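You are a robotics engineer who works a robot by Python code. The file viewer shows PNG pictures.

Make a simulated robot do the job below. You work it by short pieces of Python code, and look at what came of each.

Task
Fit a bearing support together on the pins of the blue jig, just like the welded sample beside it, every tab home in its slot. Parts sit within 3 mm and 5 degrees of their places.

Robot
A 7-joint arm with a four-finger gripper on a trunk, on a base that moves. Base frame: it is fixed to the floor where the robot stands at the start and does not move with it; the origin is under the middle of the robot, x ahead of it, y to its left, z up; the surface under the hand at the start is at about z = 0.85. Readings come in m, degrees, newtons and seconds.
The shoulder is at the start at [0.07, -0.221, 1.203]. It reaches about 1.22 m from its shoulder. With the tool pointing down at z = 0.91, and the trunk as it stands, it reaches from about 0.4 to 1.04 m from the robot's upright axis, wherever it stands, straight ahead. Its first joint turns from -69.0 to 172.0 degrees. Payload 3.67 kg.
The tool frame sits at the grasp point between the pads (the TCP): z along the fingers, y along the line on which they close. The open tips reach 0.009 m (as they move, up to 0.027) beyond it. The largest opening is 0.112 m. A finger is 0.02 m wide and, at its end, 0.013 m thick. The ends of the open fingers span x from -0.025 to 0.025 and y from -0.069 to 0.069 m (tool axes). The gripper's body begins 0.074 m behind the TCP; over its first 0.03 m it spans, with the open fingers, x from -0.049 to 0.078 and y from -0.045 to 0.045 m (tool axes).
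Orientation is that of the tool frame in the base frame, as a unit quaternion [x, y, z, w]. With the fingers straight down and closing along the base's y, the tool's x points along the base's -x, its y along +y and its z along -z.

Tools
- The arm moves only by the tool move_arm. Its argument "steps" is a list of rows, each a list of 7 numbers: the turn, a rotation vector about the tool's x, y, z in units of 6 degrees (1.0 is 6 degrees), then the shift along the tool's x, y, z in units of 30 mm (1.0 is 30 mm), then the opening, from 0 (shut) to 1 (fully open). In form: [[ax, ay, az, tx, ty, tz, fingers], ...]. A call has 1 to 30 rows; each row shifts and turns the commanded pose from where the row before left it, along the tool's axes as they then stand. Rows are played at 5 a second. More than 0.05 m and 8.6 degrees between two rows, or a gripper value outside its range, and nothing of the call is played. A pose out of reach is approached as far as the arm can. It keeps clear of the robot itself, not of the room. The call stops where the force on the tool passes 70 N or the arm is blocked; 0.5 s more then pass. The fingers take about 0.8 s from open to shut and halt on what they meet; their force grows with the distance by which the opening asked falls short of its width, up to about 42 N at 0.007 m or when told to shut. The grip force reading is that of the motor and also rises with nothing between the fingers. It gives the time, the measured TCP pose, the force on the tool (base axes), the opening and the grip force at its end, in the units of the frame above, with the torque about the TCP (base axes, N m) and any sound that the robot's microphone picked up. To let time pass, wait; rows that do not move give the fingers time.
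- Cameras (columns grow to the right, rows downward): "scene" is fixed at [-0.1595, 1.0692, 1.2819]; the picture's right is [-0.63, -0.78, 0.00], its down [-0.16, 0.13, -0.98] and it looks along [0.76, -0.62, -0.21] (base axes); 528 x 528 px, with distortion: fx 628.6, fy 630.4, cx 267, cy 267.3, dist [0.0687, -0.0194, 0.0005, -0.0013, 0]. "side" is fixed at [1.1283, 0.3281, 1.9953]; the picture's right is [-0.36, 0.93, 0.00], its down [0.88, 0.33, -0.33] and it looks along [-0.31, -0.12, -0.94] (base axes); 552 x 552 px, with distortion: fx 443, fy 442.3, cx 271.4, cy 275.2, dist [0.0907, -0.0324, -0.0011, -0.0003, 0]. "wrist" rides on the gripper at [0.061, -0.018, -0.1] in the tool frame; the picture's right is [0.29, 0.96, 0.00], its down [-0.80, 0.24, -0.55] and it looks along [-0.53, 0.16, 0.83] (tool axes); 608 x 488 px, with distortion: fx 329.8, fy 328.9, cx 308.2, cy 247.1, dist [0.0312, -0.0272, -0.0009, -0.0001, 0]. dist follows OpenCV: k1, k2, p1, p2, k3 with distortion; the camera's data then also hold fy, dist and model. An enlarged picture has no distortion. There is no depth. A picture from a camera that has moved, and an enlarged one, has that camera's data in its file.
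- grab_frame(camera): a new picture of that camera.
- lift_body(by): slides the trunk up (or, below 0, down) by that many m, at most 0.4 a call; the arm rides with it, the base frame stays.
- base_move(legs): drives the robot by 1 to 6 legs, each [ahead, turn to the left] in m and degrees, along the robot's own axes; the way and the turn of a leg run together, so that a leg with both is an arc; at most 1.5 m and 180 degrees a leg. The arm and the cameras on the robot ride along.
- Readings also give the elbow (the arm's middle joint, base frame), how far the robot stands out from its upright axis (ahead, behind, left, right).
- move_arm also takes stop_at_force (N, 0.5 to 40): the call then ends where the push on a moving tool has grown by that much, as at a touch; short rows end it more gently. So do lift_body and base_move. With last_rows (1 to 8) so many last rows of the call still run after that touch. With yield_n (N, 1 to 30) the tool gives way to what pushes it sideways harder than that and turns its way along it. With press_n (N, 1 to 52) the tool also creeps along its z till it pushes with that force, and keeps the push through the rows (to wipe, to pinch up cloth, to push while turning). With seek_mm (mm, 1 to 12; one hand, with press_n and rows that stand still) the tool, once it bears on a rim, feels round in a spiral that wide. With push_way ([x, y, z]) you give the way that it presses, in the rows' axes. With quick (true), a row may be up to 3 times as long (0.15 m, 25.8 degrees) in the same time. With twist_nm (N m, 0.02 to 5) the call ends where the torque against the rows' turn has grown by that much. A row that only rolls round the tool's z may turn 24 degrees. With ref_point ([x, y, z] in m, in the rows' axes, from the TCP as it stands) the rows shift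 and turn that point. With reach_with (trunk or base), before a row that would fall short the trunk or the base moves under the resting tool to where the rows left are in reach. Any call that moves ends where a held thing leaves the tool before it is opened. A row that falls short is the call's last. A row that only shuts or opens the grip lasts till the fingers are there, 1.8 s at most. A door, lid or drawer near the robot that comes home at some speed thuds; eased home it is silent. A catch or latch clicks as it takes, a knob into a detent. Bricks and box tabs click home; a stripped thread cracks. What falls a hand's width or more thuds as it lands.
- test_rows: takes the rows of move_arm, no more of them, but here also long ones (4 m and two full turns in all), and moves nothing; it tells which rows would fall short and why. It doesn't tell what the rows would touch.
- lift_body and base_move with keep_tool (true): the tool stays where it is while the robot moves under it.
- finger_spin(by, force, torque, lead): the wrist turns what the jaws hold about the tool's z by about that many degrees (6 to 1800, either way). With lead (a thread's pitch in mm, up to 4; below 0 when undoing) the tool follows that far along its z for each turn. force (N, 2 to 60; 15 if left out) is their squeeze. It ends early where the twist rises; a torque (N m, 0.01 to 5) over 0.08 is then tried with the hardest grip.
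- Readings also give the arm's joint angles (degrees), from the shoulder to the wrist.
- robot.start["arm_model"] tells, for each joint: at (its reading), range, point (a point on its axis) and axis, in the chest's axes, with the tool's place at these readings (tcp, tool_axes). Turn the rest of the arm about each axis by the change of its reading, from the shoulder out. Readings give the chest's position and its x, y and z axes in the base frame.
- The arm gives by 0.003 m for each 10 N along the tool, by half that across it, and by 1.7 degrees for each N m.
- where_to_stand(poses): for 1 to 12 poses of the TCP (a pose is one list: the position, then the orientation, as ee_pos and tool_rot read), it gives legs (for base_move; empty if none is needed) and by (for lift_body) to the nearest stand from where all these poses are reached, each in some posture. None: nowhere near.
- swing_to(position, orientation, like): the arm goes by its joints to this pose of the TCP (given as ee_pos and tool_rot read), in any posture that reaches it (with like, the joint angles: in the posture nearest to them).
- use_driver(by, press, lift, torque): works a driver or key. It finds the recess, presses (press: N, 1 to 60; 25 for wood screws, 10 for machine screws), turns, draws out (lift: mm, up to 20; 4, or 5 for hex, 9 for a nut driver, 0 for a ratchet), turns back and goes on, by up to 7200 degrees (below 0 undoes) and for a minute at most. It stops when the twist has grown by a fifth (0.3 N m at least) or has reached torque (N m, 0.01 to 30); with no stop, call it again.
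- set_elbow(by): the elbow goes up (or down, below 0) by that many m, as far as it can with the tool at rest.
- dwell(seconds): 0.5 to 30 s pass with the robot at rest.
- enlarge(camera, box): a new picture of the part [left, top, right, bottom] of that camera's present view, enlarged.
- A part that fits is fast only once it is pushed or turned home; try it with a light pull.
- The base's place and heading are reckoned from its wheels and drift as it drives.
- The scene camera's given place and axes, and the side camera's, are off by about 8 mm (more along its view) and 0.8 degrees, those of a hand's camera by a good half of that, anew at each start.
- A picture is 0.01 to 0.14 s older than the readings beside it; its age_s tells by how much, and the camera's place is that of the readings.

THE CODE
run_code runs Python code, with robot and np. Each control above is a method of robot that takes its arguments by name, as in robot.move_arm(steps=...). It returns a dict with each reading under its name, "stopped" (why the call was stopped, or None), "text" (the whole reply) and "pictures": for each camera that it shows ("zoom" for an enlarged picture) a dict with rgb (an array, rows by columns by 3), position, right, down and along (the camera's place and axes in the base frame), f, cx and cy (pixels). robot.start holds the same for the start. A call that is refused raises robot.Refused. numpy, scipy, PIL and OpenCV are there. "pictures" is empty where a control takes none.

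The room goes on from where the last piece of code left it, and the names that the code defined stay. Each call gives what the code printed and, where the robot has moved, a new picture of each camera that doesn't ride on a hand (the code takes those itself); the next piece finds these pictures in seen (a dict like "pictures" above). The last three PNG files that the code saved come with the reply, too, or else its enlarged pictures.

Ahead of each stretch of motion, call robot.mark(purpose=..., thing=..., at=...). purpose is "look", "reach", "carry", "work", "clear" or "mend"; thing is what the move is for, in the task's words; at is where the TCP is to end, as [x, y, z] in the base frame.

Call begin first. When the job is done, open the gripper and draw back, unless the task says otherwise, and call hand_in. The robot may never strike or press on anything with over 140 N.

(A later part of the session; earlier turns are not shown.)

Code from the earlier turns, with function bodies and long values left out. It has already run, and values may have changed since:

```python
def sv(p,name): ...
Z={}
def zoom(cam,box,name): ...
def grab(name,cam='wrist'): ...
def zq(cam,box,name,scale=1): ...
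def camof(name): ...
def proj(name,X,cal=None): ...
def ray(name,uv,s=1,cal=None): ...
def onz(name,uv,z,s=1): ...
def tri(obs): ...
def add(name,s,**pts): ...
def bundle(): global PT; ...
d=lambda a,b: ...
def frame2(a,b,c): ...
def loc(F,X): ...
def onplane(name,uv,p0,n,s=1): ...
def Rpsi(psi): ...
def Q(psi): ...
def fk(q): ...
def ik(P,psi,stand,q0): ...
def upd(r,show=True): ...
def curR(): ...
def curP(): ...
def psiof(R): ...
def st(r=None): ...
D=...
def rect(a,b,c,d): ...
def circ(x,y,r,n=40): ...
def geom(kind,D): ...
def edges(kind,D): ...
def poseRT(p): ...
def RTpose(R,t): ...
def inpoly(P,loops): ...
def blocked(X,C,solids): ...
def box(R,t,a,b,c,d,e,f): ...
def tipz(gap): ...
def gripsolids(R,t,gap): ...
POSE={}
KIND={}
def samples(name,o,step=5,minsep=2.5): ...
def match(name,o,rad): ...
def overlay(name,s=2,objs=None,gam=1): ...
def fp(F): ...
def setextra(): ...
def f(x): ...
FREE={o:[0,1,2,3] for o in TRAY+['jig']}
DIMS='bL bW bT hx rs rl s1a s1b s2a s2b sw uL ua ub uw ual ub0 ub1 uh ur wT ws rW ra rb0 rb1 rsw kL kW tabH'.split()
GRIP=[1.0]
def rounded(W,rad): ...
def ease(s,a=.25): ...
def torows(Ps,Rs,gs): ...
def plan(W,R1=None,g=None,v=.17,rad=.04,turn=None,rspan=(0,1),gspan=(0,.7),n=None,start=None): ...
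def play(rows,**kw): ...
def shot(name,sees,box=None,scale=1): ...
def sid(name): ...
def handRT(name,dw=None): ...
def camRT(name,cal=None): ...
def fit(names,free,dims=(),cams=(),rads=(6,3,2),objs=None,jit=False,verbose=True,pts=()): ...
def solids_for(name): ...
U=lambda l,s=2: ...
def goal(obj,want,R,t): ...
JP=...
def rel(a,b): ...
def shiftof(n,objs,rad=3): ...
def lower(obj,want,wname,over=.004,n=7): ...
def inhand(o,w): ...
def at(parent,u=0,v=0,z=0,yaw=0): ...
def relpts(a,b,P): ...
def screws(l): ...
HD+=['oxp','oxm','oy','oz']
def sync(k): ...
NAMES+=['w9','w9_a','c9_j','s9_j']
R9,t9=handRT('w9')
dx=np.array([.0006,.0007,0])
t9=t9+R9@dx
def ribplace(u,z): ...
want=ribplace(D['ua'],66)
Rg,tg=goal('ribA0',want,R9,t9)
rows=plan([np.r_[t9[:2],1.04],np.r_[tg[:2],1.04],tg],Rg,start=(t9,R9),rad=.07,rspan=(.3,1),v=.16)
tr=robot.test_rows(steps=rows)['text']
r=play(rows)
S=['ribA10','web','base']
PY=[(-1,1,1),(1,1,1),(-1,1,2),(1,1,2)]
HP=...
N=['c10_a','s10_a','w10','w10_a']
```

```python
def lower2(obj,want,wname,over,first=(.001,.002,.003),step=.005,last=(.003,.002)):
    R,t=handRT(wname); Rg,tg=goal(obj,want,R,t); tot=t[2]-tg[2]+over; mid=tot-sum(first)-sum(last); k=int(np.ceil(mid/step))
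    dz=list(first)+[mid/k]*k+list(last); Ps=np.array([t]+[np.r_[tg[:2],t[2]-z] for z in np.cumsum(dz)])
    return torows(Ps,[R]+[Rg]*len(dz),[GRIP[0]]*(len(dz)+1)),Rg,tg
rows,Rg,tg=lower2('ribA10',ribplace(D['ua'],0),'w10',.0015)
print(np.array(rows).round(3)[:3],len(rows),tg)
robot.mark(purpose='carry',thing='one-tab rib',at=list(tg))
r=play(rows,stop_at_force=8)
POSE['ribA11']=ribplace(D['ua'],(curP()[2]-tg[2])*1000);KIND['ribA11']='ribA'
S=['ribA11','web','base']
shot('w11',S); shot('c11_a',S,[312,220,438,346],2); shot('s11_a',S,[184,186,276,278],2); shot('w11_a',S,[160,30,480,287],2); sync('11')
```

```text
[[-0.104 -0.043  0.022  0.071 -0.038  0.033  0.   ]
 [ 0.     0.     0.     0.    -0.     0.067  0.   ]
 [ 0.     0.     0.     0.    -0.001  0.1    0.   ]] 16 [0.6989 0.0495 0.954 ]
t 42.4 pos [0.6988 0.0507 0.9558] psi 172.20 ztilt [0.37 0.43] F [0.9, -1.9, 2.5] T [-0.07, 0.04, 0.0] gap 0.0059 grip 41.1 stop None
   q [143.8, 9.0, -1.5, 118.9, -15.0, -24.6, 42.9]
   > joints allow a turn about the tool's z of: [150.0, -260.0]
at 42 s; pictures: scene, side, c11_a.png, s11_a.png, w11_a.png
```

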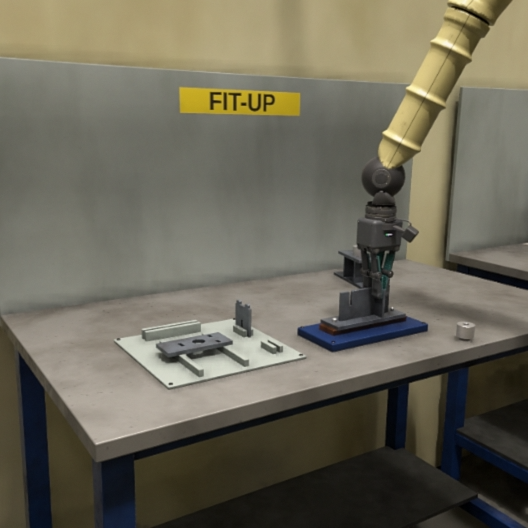

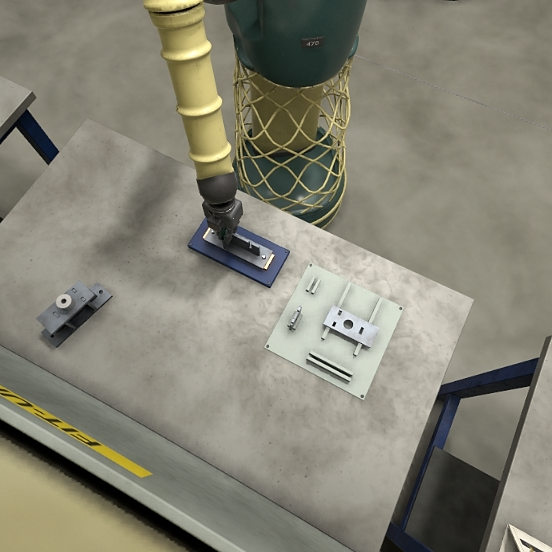

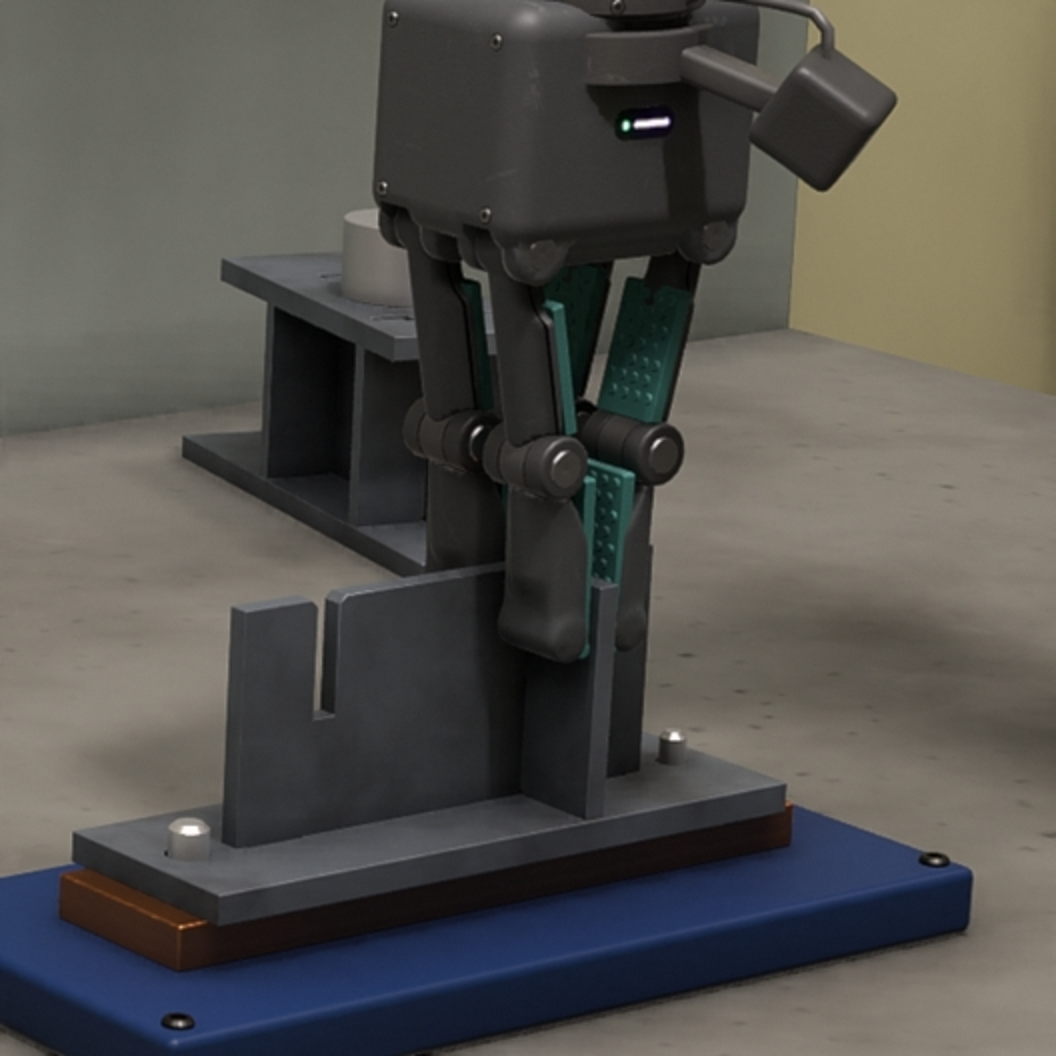

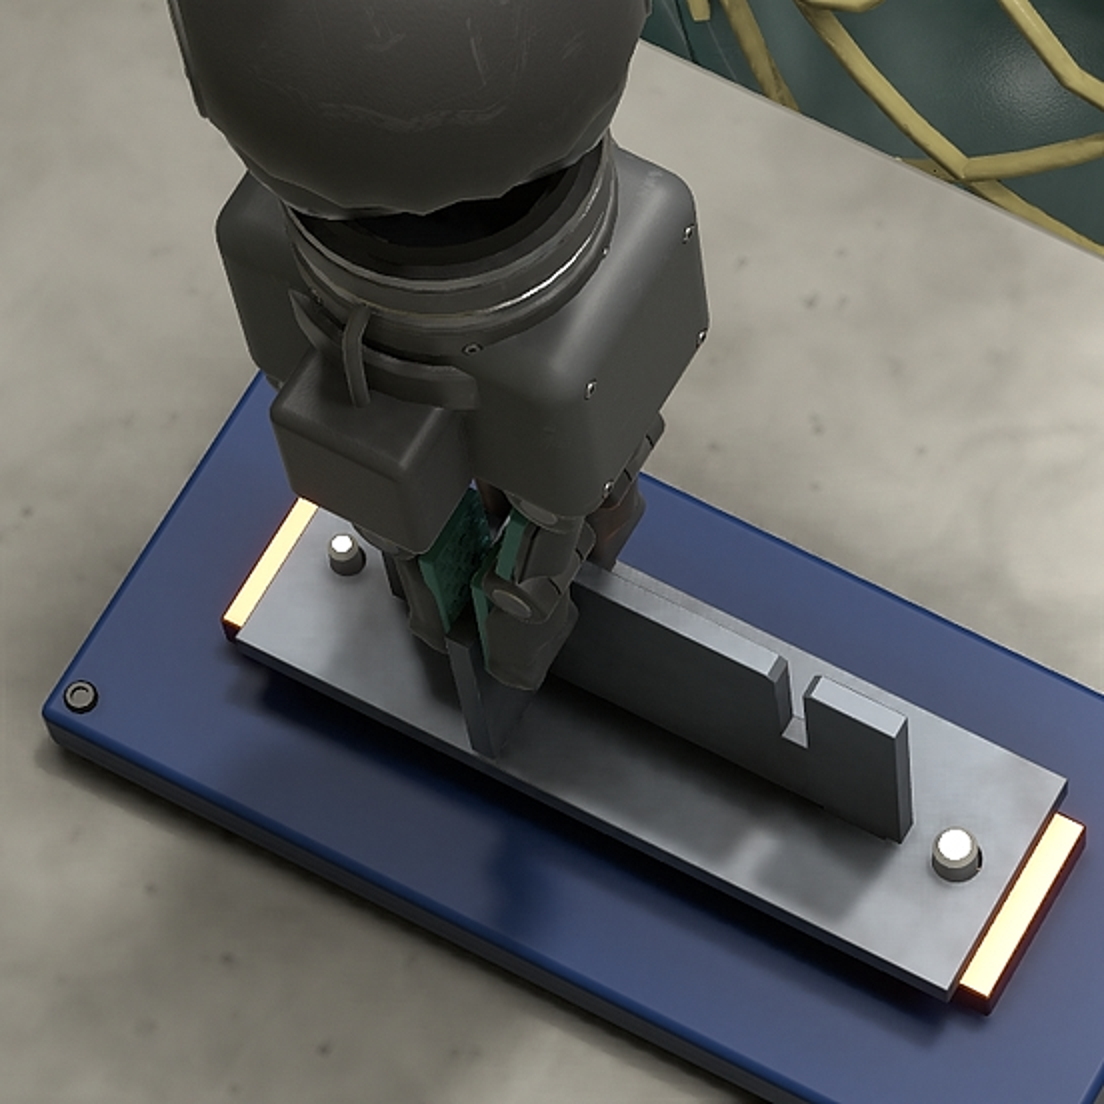

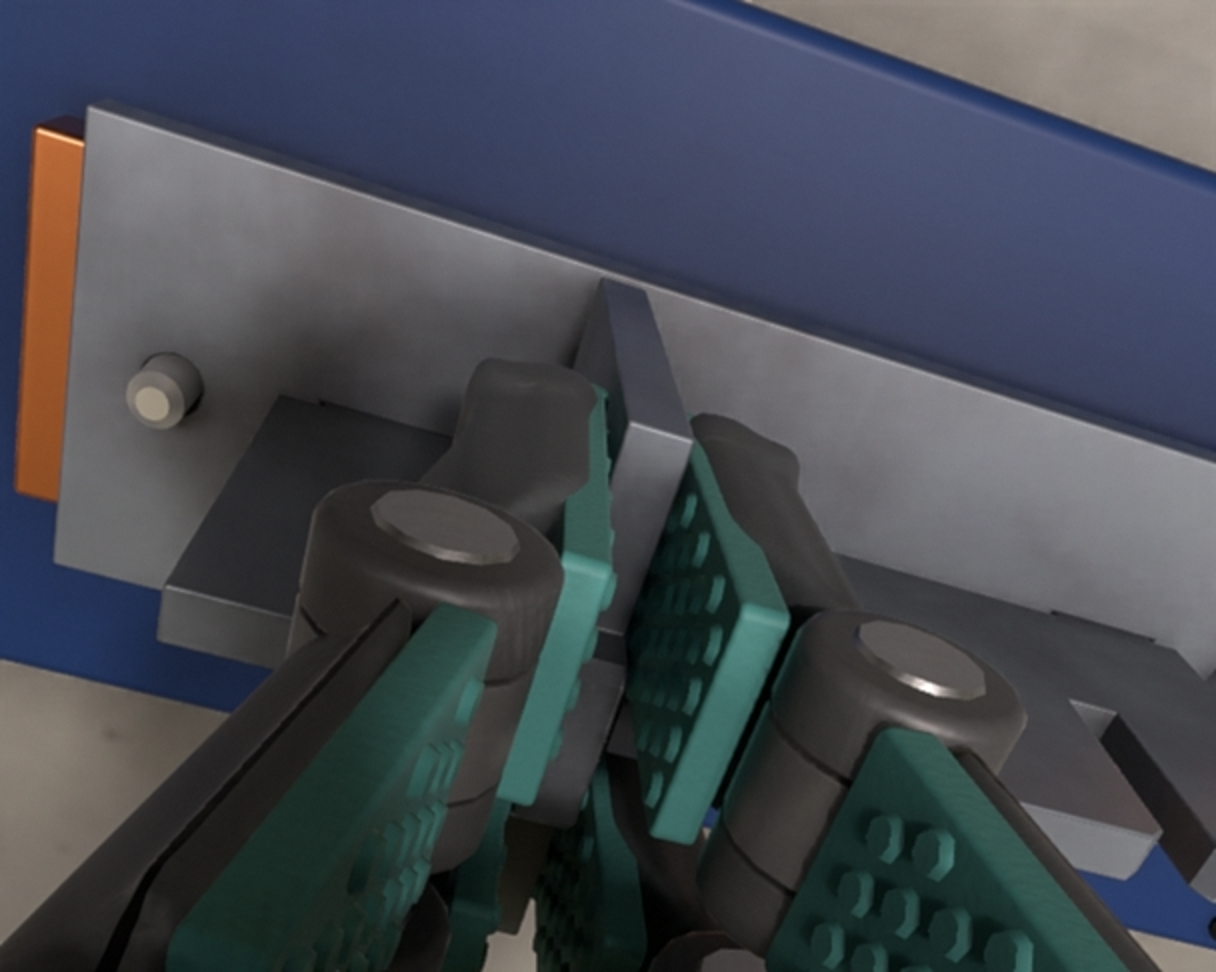

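```python
HP+=[('c11_a','hand',screws(PY),U([(392,18),(497,41),(382,188),(486,215)]),.5),
('s11_a','hand',screws(PY),U([(591,388),(688,234),(608,488),(702,337)]),.7)]
fit([],{},rads=(2,),jit=True,pts=HP[-2:],verbose=False)
POSE['ribA11']=ribplace(D['ua'],0)
fit(['c11_a','s11_a','w11','w11_a'],{'ribA11':range(6)},rads=(5,3,2),jit=True,pts=HP[-2:])
print(rel('ribA11','base'))
assert rel('ribA11','base')[2]<60.6
R11,t11=handRT('w11'); print(t11)
robot.mark(purpose='clear',thing='one-tab rib',at=list(t11+[0,0,.04]))
r=play([[0,0,0,0,0,0,.2]])
tgt=np.r_[POSE['ribB0'][:2],0.924]
rows=plan([np.r_[t11[:2],1.025],np.r_[tgt[:2],1.0],tgt],Rpsi(172.15),g=.27,gspan=(.3,.6),start=(t11+[0,.0003,-.0007],R11),rad=.035,rspan=(.25,.88))
tr=robot.test_rows(steps=rows)['text']; assert 'every row' in tr
robot.mark(purpose='reach',thing='two-tab rib',at=list(tgt))
r=play(rows); print(tgt)
S=['ribB0','top0']
shot('w12',S); shot('c12_a',S,[182,218,308,344],2); shot('w12_a',S,[215,85,445,270],2); sync('12')
POSE['ribA']=POSE['ribA11'].copy();KIND['ribA']='ribA'
shot('c12_j',['ribA','web','base'],[320,262,408,350],2)
```

```text
c11_a/ribA11 n61 0.54; c11_a/web n140 0.17; c11_a/base n210 0.32; s11_a/ribA11 n23 0.51; s11_a/web n120 0.31; s11_a/base n318 0.42; w11/ribA11 n19 0.39; w11/web n33 0.48; w11/base n91 0.56; w11_a/ribA11 n39 0.26; w11_a/web n34 0.49; w11_a/base n257 0.32; c11_a/hand n8 0.39; s11_a/hand n8 0.18
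ribA11 [ 0.6998  0.0498  0.9464 -7.3543  0.0238  0.0615]
stop 11 [-0.08 -0.05 -0.09] [-0.26  0.71  1.11]
[-27.25   0.23  59.81 -89.7    0.02   0.06]
[0.6989 0.0498 0.9544]
t 43.4 pos [0.6987 0.0511 0.9555] psi 172.20 ztilt [0.37 0.43] F [-0.1, 0.2, -0.2] T [-0.03, 0.01, 0.0] gap 0.022 grip 0.0 stop None
   q [143.9, 9.0, -1.5, 119.0, -15.0, -24.5, 42.9]
   > mean force: [0.1, -0.45, -0.25]
   > joints allow a turn about the tool's z of: [140.0, -260.0]
t 46.9 pos [0.8415 0.2888 0.9249] psi 172.09 ztilt [0.13 0.22] F [0.6, -0.6, -0.5] T [-0.01, 0.03, -0.01] gap 0.0309 grip 0.1 stop None
   q [123.8, -0.8, 8.5, 79.6, -9.3, -44.7, 48.0]
   > joints allow a turn about the tool's z of: [130.0, -250.0]
[0.8426 0.2893 0.924 ]
at 47 s; pictures: scene, side, c12_a.png, w12_a.png, c12_j.png
```

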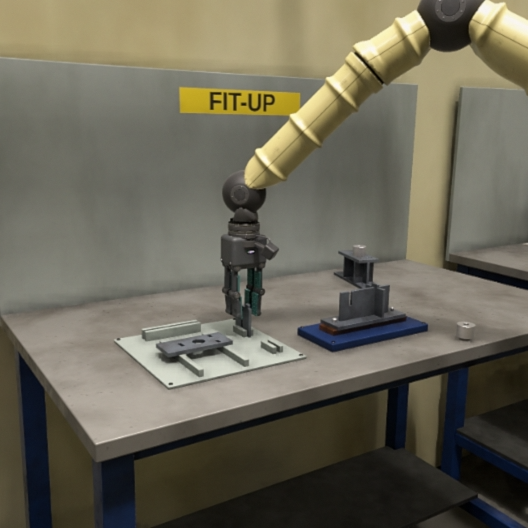

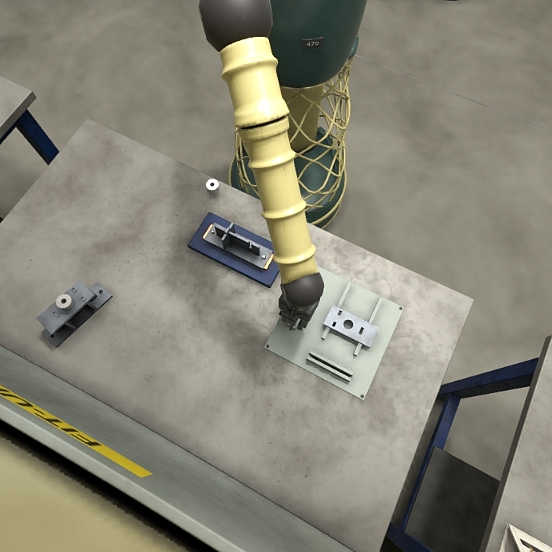

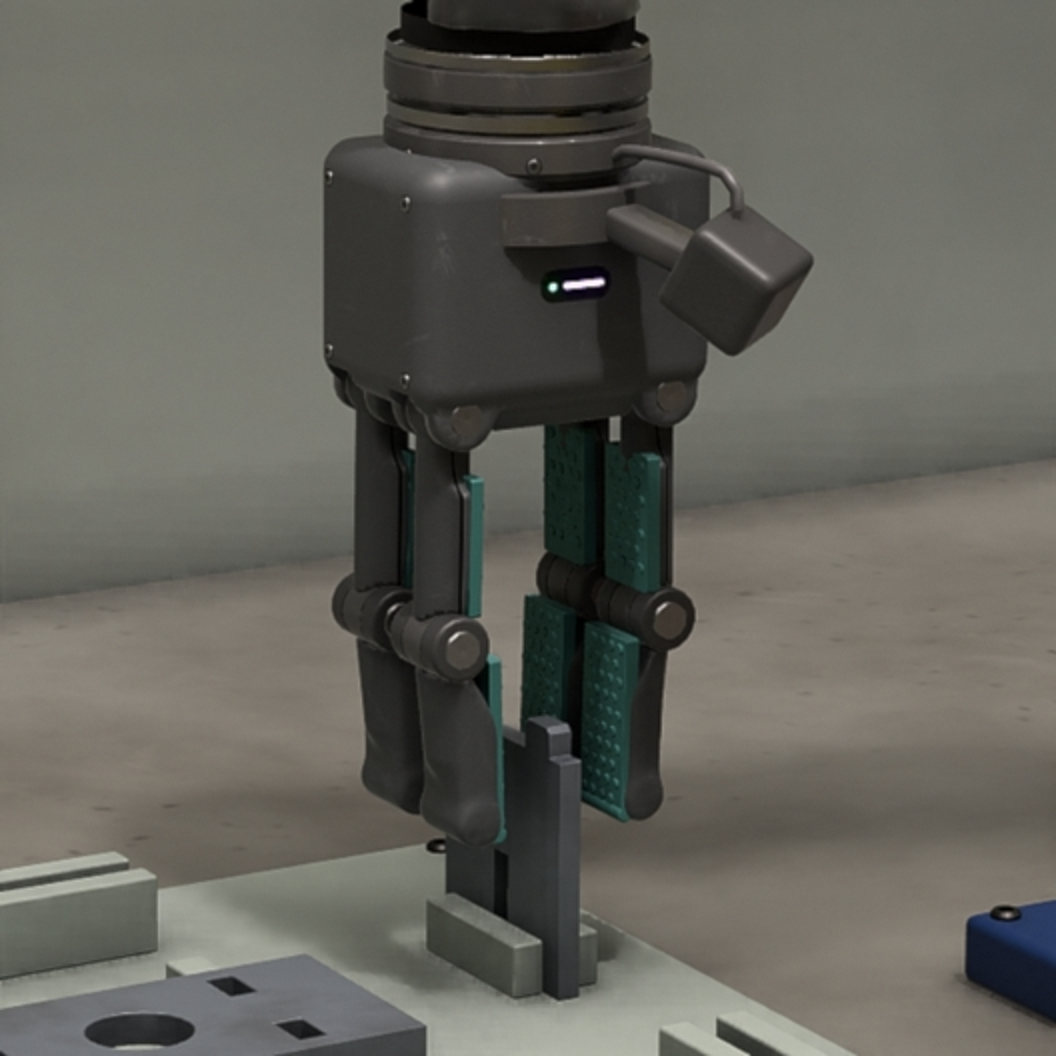

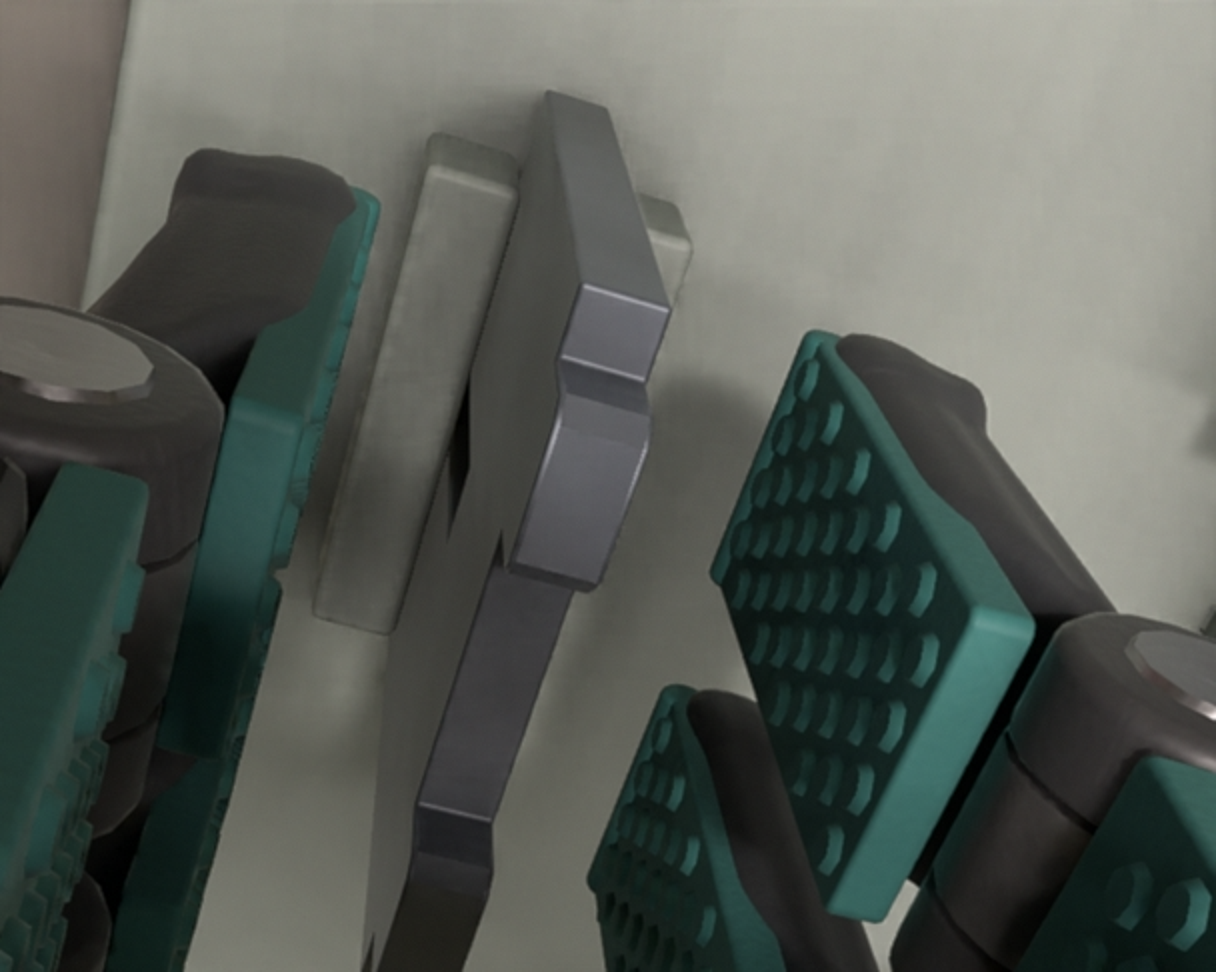

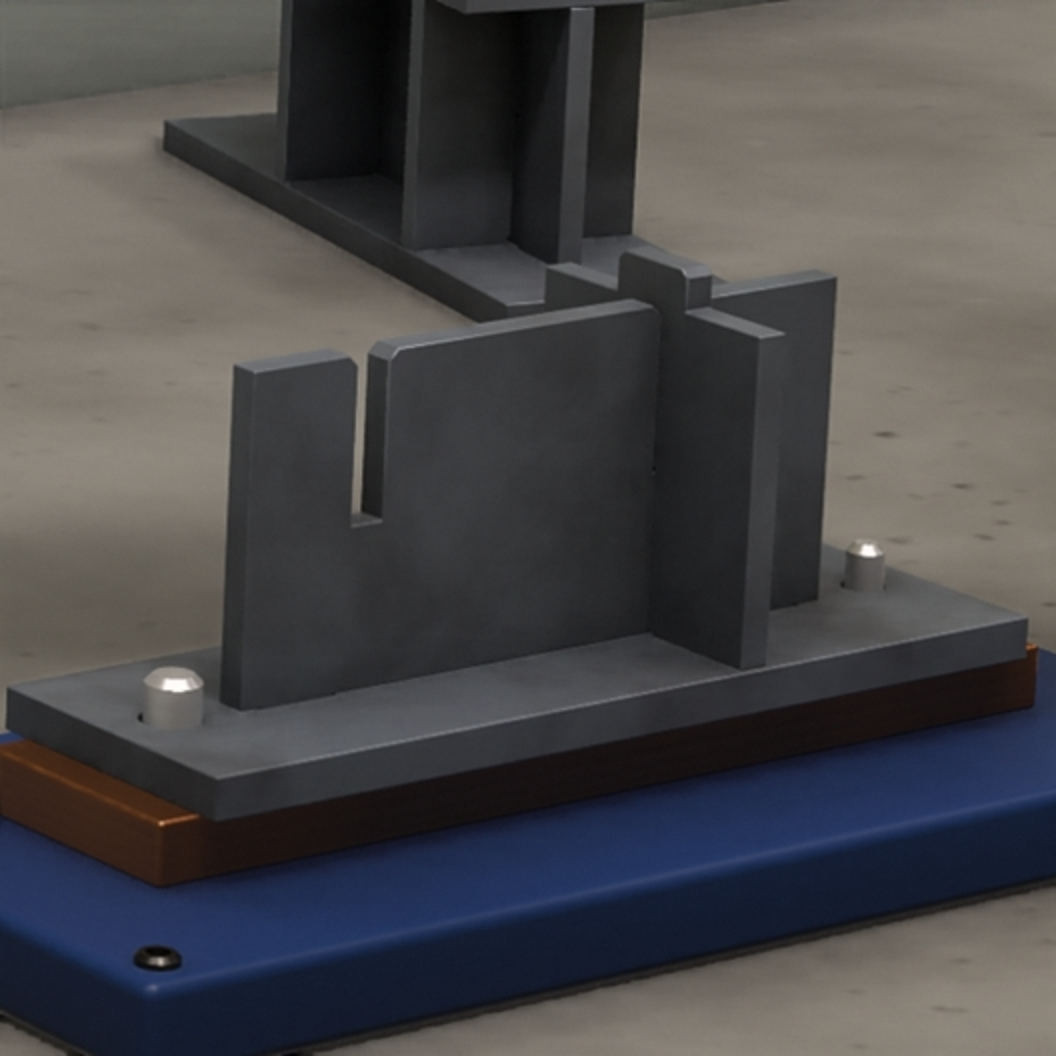

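```python
HP+=[('c12_a','hand',screws(PY),U([(329,177),(406,203),(329,349),(406,381)]),.5)]
TMP=[('w12_a','ribB0',lambda d:[(-d['rW'],-d['wT'],0),(-d['rW'],d['wT'],0),(-d['rW'],-d['wT'],-d['wH']),(-d['rW'],d['wT'],-d['wH'])],U([(582,285),(671,311),(547,90),(608,108)]),1)]
fit([],{},rads=(2,),jit=True,pts=HP[-1:]+TMP,verbose=False)
fit(['w12','w12_a'],{},rads=(4,3,2),jit=True,pts=HP[-1:]); ih=inhand('ribB0','w12'); print(ih)
shot('s12_j',['ribA','web','base'],[188,196,280,288])
fit(['c12_j','s12_j'],{'web':range(6),'ribA':range(6)},objs=['web','ribA'],rads=(4,3,2)); print(rel('web','base'),rel('ribA','base'))
assert abs(ih[0][0])<2.5 and abs(ih[0][1])<2.5
R12,t12=handRT('w12'); dx=np.array([ih[0][0],ih[0][1]+.2,0])/1000; t12=t12+R12@dx
want=ribplace(D['ub'],66.5)
Rg,tg=goal('ribB0',want,R12,t12); print(tg,psiof(Rg))
GRIP[0]=0
rows=plan([np.r_[t12[:2],1.04],np.r_[tg[:2],1.04],tg],Rg,start=(t12,R12),rad=.07,rspan=(.3,1),v=.16)
tr=robot.test_rows(steps=rows)['text']; assert 'every row' in tr
robot.mark(purpose='reach',thing='two-tab rib',at=list(t12))
r=play([[0,0,0,*(dx/.03),.12],[0,0,0,0,0,0,0]])
assert 0.002<r['finger_gap']<0.008
robot.mark(purpose='carry',thing='two-tab rib',at=list(tg-[0,0,.066]))
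r=play(rows)
POSE['ribB13']=want.copy();KIND['ribB13']='ribB'
S=['ribB13','web','base','ribA']
shot('w13',S); shot('c13_a',S,[298,188,418,308],2); shot('s13_a',S,[200,184,292,276],2); shot('w13_a',S,[130,10,450,267],2); sync('13')
```

```text
w12/ribB0 n89 0.40; w12/top0 n140 0.36; w12_a/ribB0 n267 0.78; c12_a/hand n8 0.33
stop 12 [-0.05 -0.09  0.06] [0.97 1.07 1.22]
(array([-0.4 , -0.26,  9.32]), array([[-57.29,   0.27,  -0.17],
       [  0.27,  57.29,   0.15],
       [  0.17,   0.15, -57.3 ]]))
c12_j/ribA n116 0.48; c12_j/web n266 0.23; s12_j/ribA n80 0.24; s12_j/web n185 0.21
web [ 0.7036  0.0771  0.9464 82.303   0.1231  0.0126]
ribA [ 0.7     0.0498  0.9465 -7.9478  0.062   0.2418]
[ 0.35  0.13 59.73 -0.04  0.12  0.01] [-27.25  -0.04  59.88 -90.29   0.06   0.24]
[0.7089 0.1168 1.0222] 172.03325234197962
t 47.9 pos [0.8438 0.289  0.9257] psi 172.09 ztilt [0.24 0.21] F [0.2, -0.1, -0.1] T [-0.01, -0.01, 0.0] gap 0.0061 grip 41.3 stop None
   q [123.8, -0.8, 8.4, 79.5, -9.3, -44.8, 47.9]
   > joints allow a turn about the tool's z of: [130.0, -250.0]
t 51.0 pos [0.7102 0.1172 1.0226] psi 172.66 ztilt [0.25 0.33] F [0.0, 0.4, -2.2] T [0.0, -0.02, 0.01] gap 0.0061 grip 41.7 stop None
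   q [147.2, 6.2, 3.6, 113.2, -12.5, -34.6, 45.3]
   > joints allow a turn about the tool's z of: [100.0, -260.0]
at 51 s; pictures: scene, side, c13_a.png, s13_a.png, w13_a.png
```

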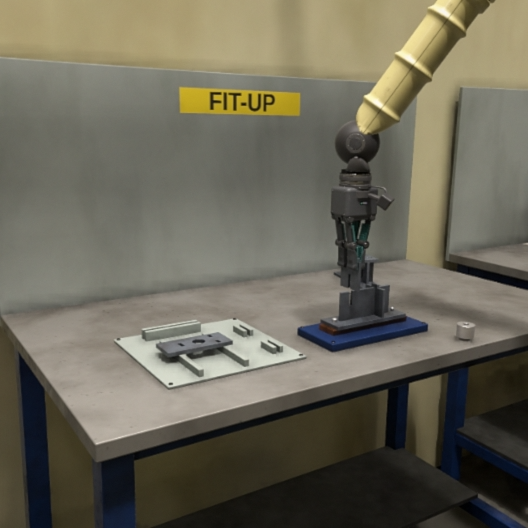

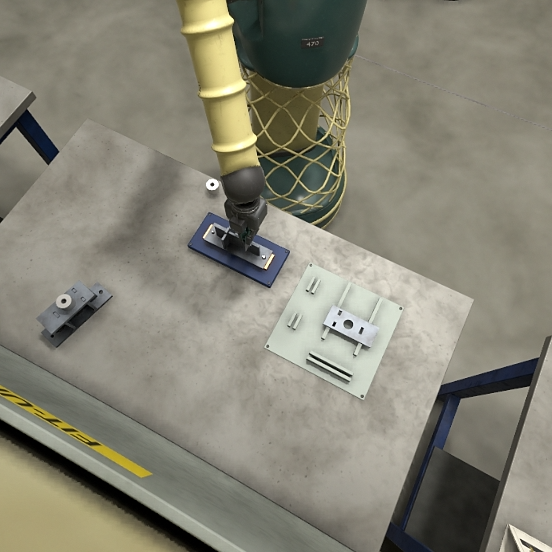

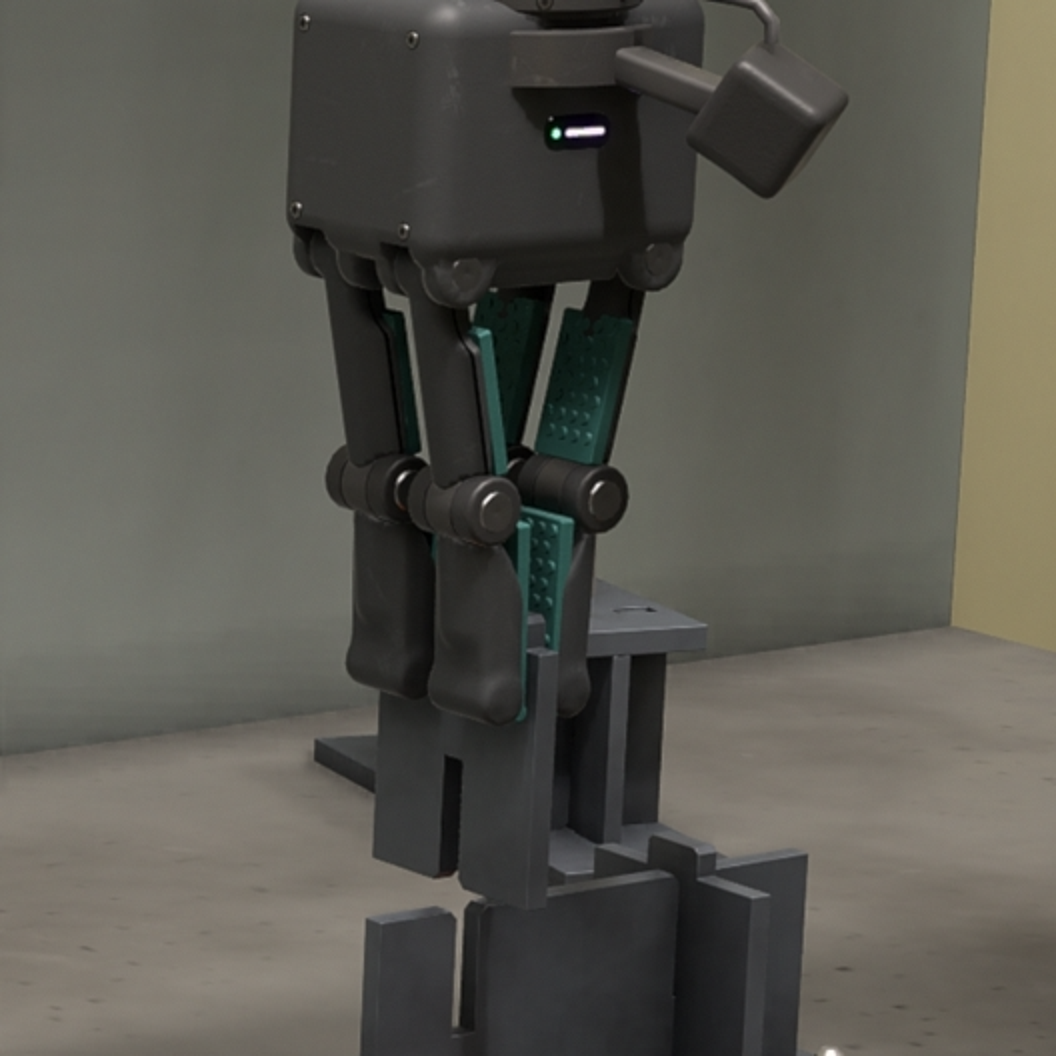

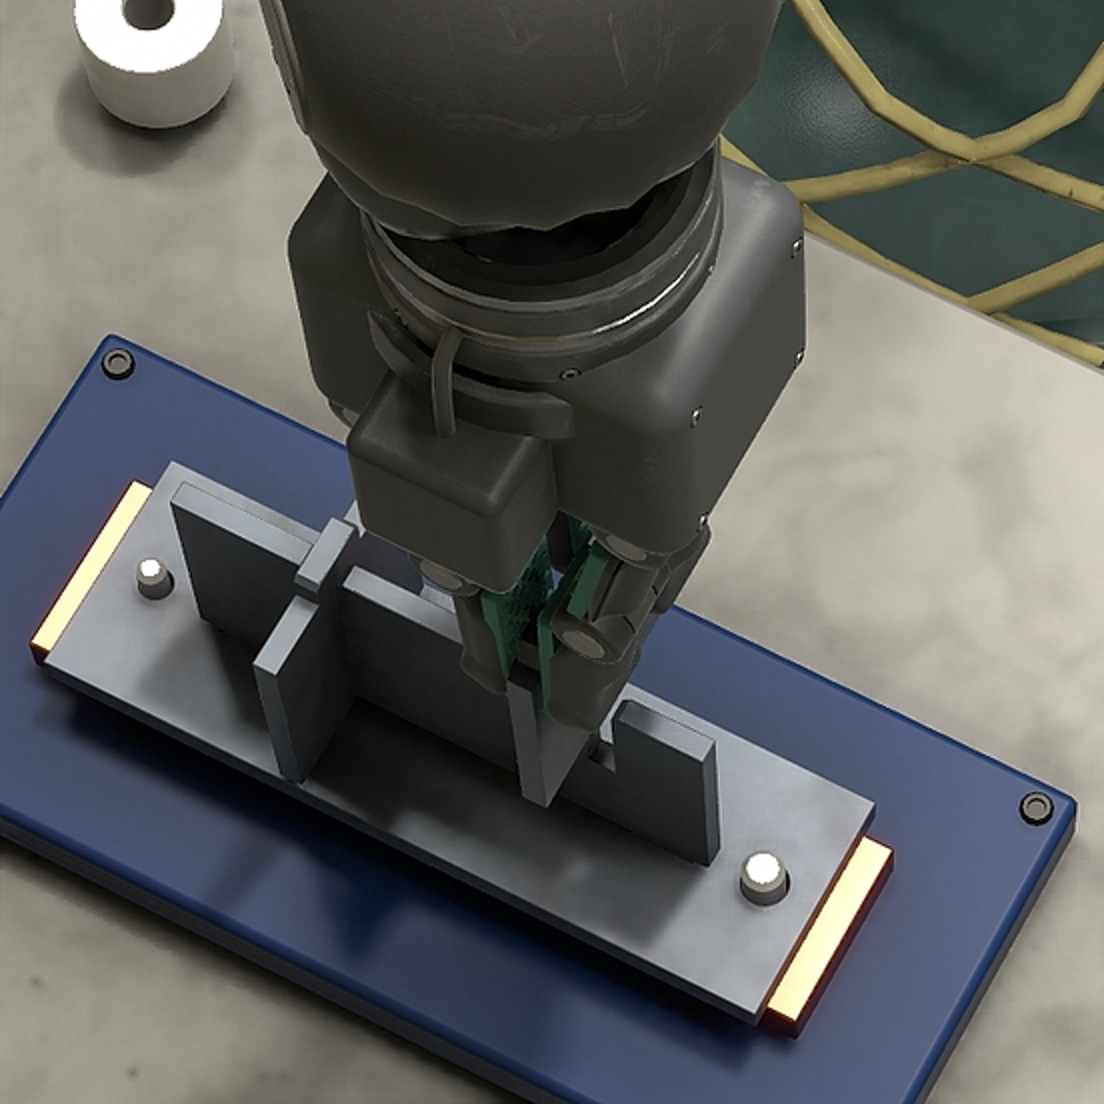

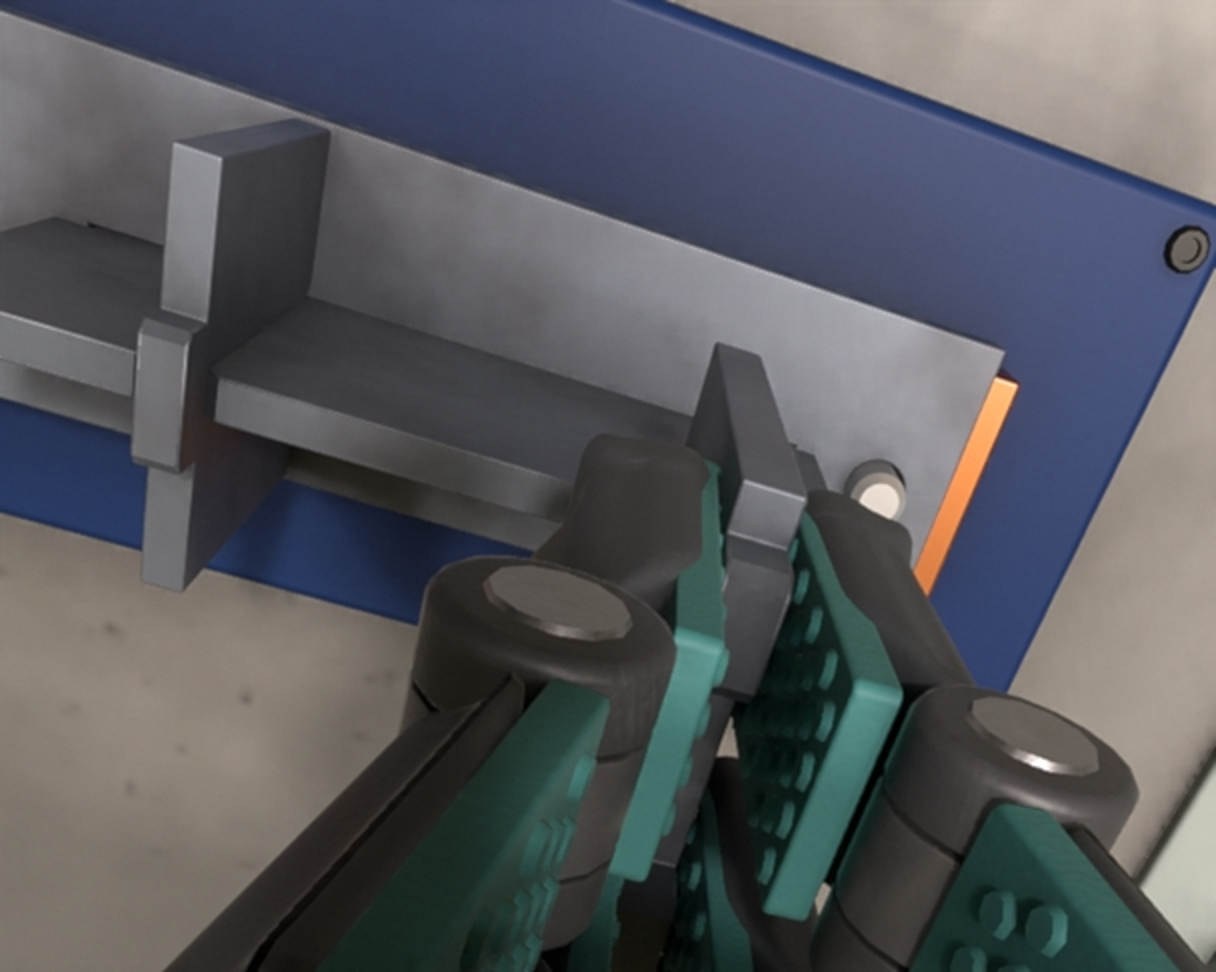

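```python
HP+=[('c13_a','hand',screws(PY),U([(304,22),(413,39),(296,210),(404,231)]),.5),
('s13_a','hand',screws(PY),U([(697,416),(798,248),(703,521),(799,358)]),.7)]
fit([],{},rads=(2,),jit=True,pts=HP[-2:])
def carried(o,wa,wb):
    Ra,ta=handRT(wa);Rb,tb=handRT(wb);Ro,to=poseRT(POSE[o]); return RTpose(Rb@Ra.T@Ro,tb+Rb@Ra.T@(to-ta))
POSE['ribB13']=carried('ribB0','w12','w13')
N=['c13_a','s13_a','w13','w13_a']
fit(N,{'ribB13':range(6)},rads=(6,4,3,2),jit=True,pts=HP[-2:])
fit(N+['c12_j','s12_j'],{'ribB13':range(6),'ribA':range(6)},rads=(2,),jit=True,pts=HP[-2:],verbose=False)
print(rel('ribB13','web'),relpts('ribB13','web',[(0,0,-59.5)]),inhand('ribB13','w13'),rel('ribA','web'))
overlay('c13_a',gam=.7);overlay('w13_a',gam=.7)
```

```text
c13_a/hand n8 0.30; s13_a/hand n8 0.13
stop 13 [ 0.01  0.12 -0.02] [-0.75 -0.04 -0.03]
c13_a/ribB13 n77 0.32; c13_a/web n138 0.24; c13_a/ribA n59 0.48; s13_a/ribB13 n31 0.42; s13_a/web n127 0.38; s13_a/base n338 0.37; s13_a/ribA n57 0.20; w13/ribB13 n21 0.25; w13/web n91 0.37; w13/base n95 0.45; w13/ribA n68 0.38; w13_a/ribB13 n46 0.29; w13_a/web n138 0.24; w13_a/base n65 0.73; w13_a/ribA n140 0.41; c13_a/hand n8 0.27; s13_a/hand n8 0.14
ribB13 [ 0.7108  0.1162  1.0113 -7.1599  0.0112  0.2267]
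stop 13 [ 0.01 -0.   -0.04] [-0.99 -0.03 -0.05]
[ 39.69  -1.84  64.99 -89.46   0.02   0.1 ] [[39.71 -1.74  5.49]] (array([ 0.01, -0.05, 10.03]), array([[-57.29,   0.41,  -0.31],
       [  0.41,  57.29,   0.17],
       [  0.31,   0.17, -57.29]])) [-27.6   -0.19   0.15 -90.23   0.09   0.04]
at 51 s; pictures: c13_a_o.png, w13_a_o.png
```

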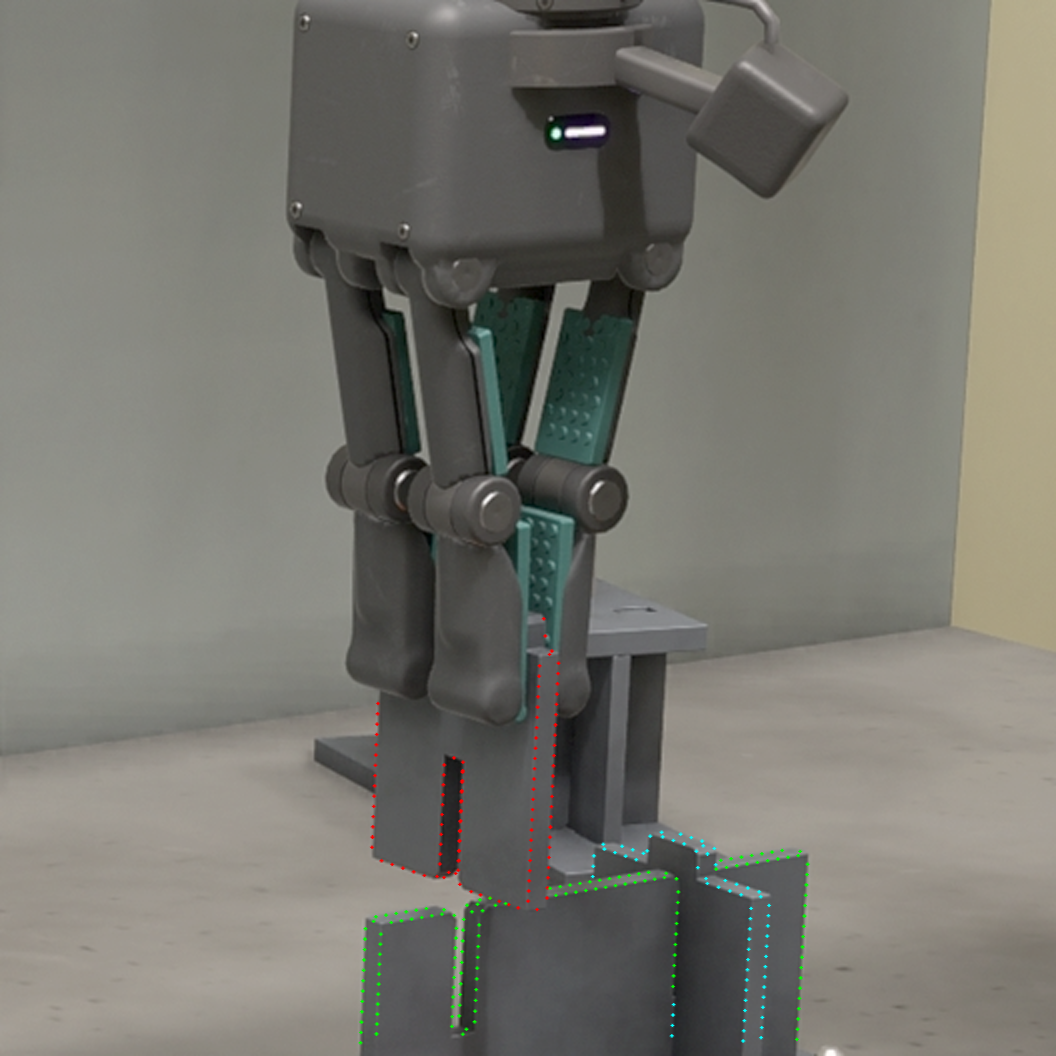

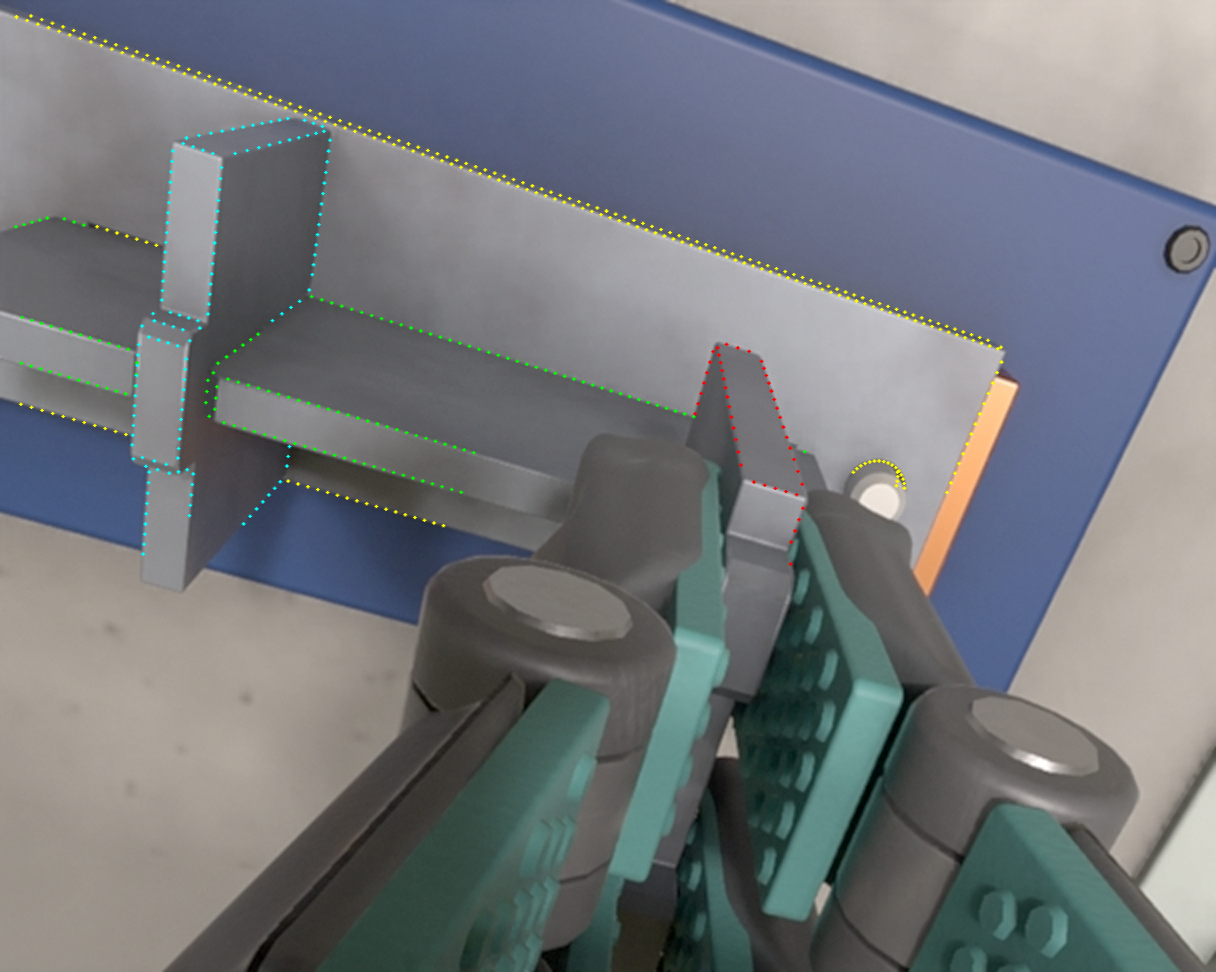

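```python
rows,Rg,tg=lower2('ribB13',ribplace(D['ub'],0),'w13',.0015)
print(np.array(rows).round(3)[:2],len(rows),tg)
robot.mark(purpose='carry',thing='two-tab rib',at=list(tg))
r=play(rows,stop_at_force=8)
POSE['ribB14']=ribplace(D['ub'],0);KIND['ribB14']='ribB'
S=['ribB14','web','base','ribA']
shot('w14',S); shot('w14_a',S,[130,10,450,267],2); shot('c14_a',S,[298,220,426,348],2); shot('s14_a',S,[198,190,290,282],2);  sync('14')
```

```text
[[ 0.002 -0.038  0.09   0.068  0.006  0.033  0.   ]
 [ 0.     0.     0.     0.    -0.     0.067  0.   ]] 17 [0.7088 0.1167 0.9564]
t 55.0 pos [0.708  0.1158 0.958 ] psi 171.98 ztilt [0.14 0.33] F [-0.1, 0.2, 0.0] T [0.01, 0.05, 0.02] gap 0.0061 grip 41.3 stop None
   q [141.3, 5.2, 2.9, 113.5, -12.1, -28.1, 45.6]
   > joints allow a turn about the tool's z of: [120.0, -260.0]
at 55 s; pictures: scene, side, w14_a.png, c14_a.png, s14_a.png
```

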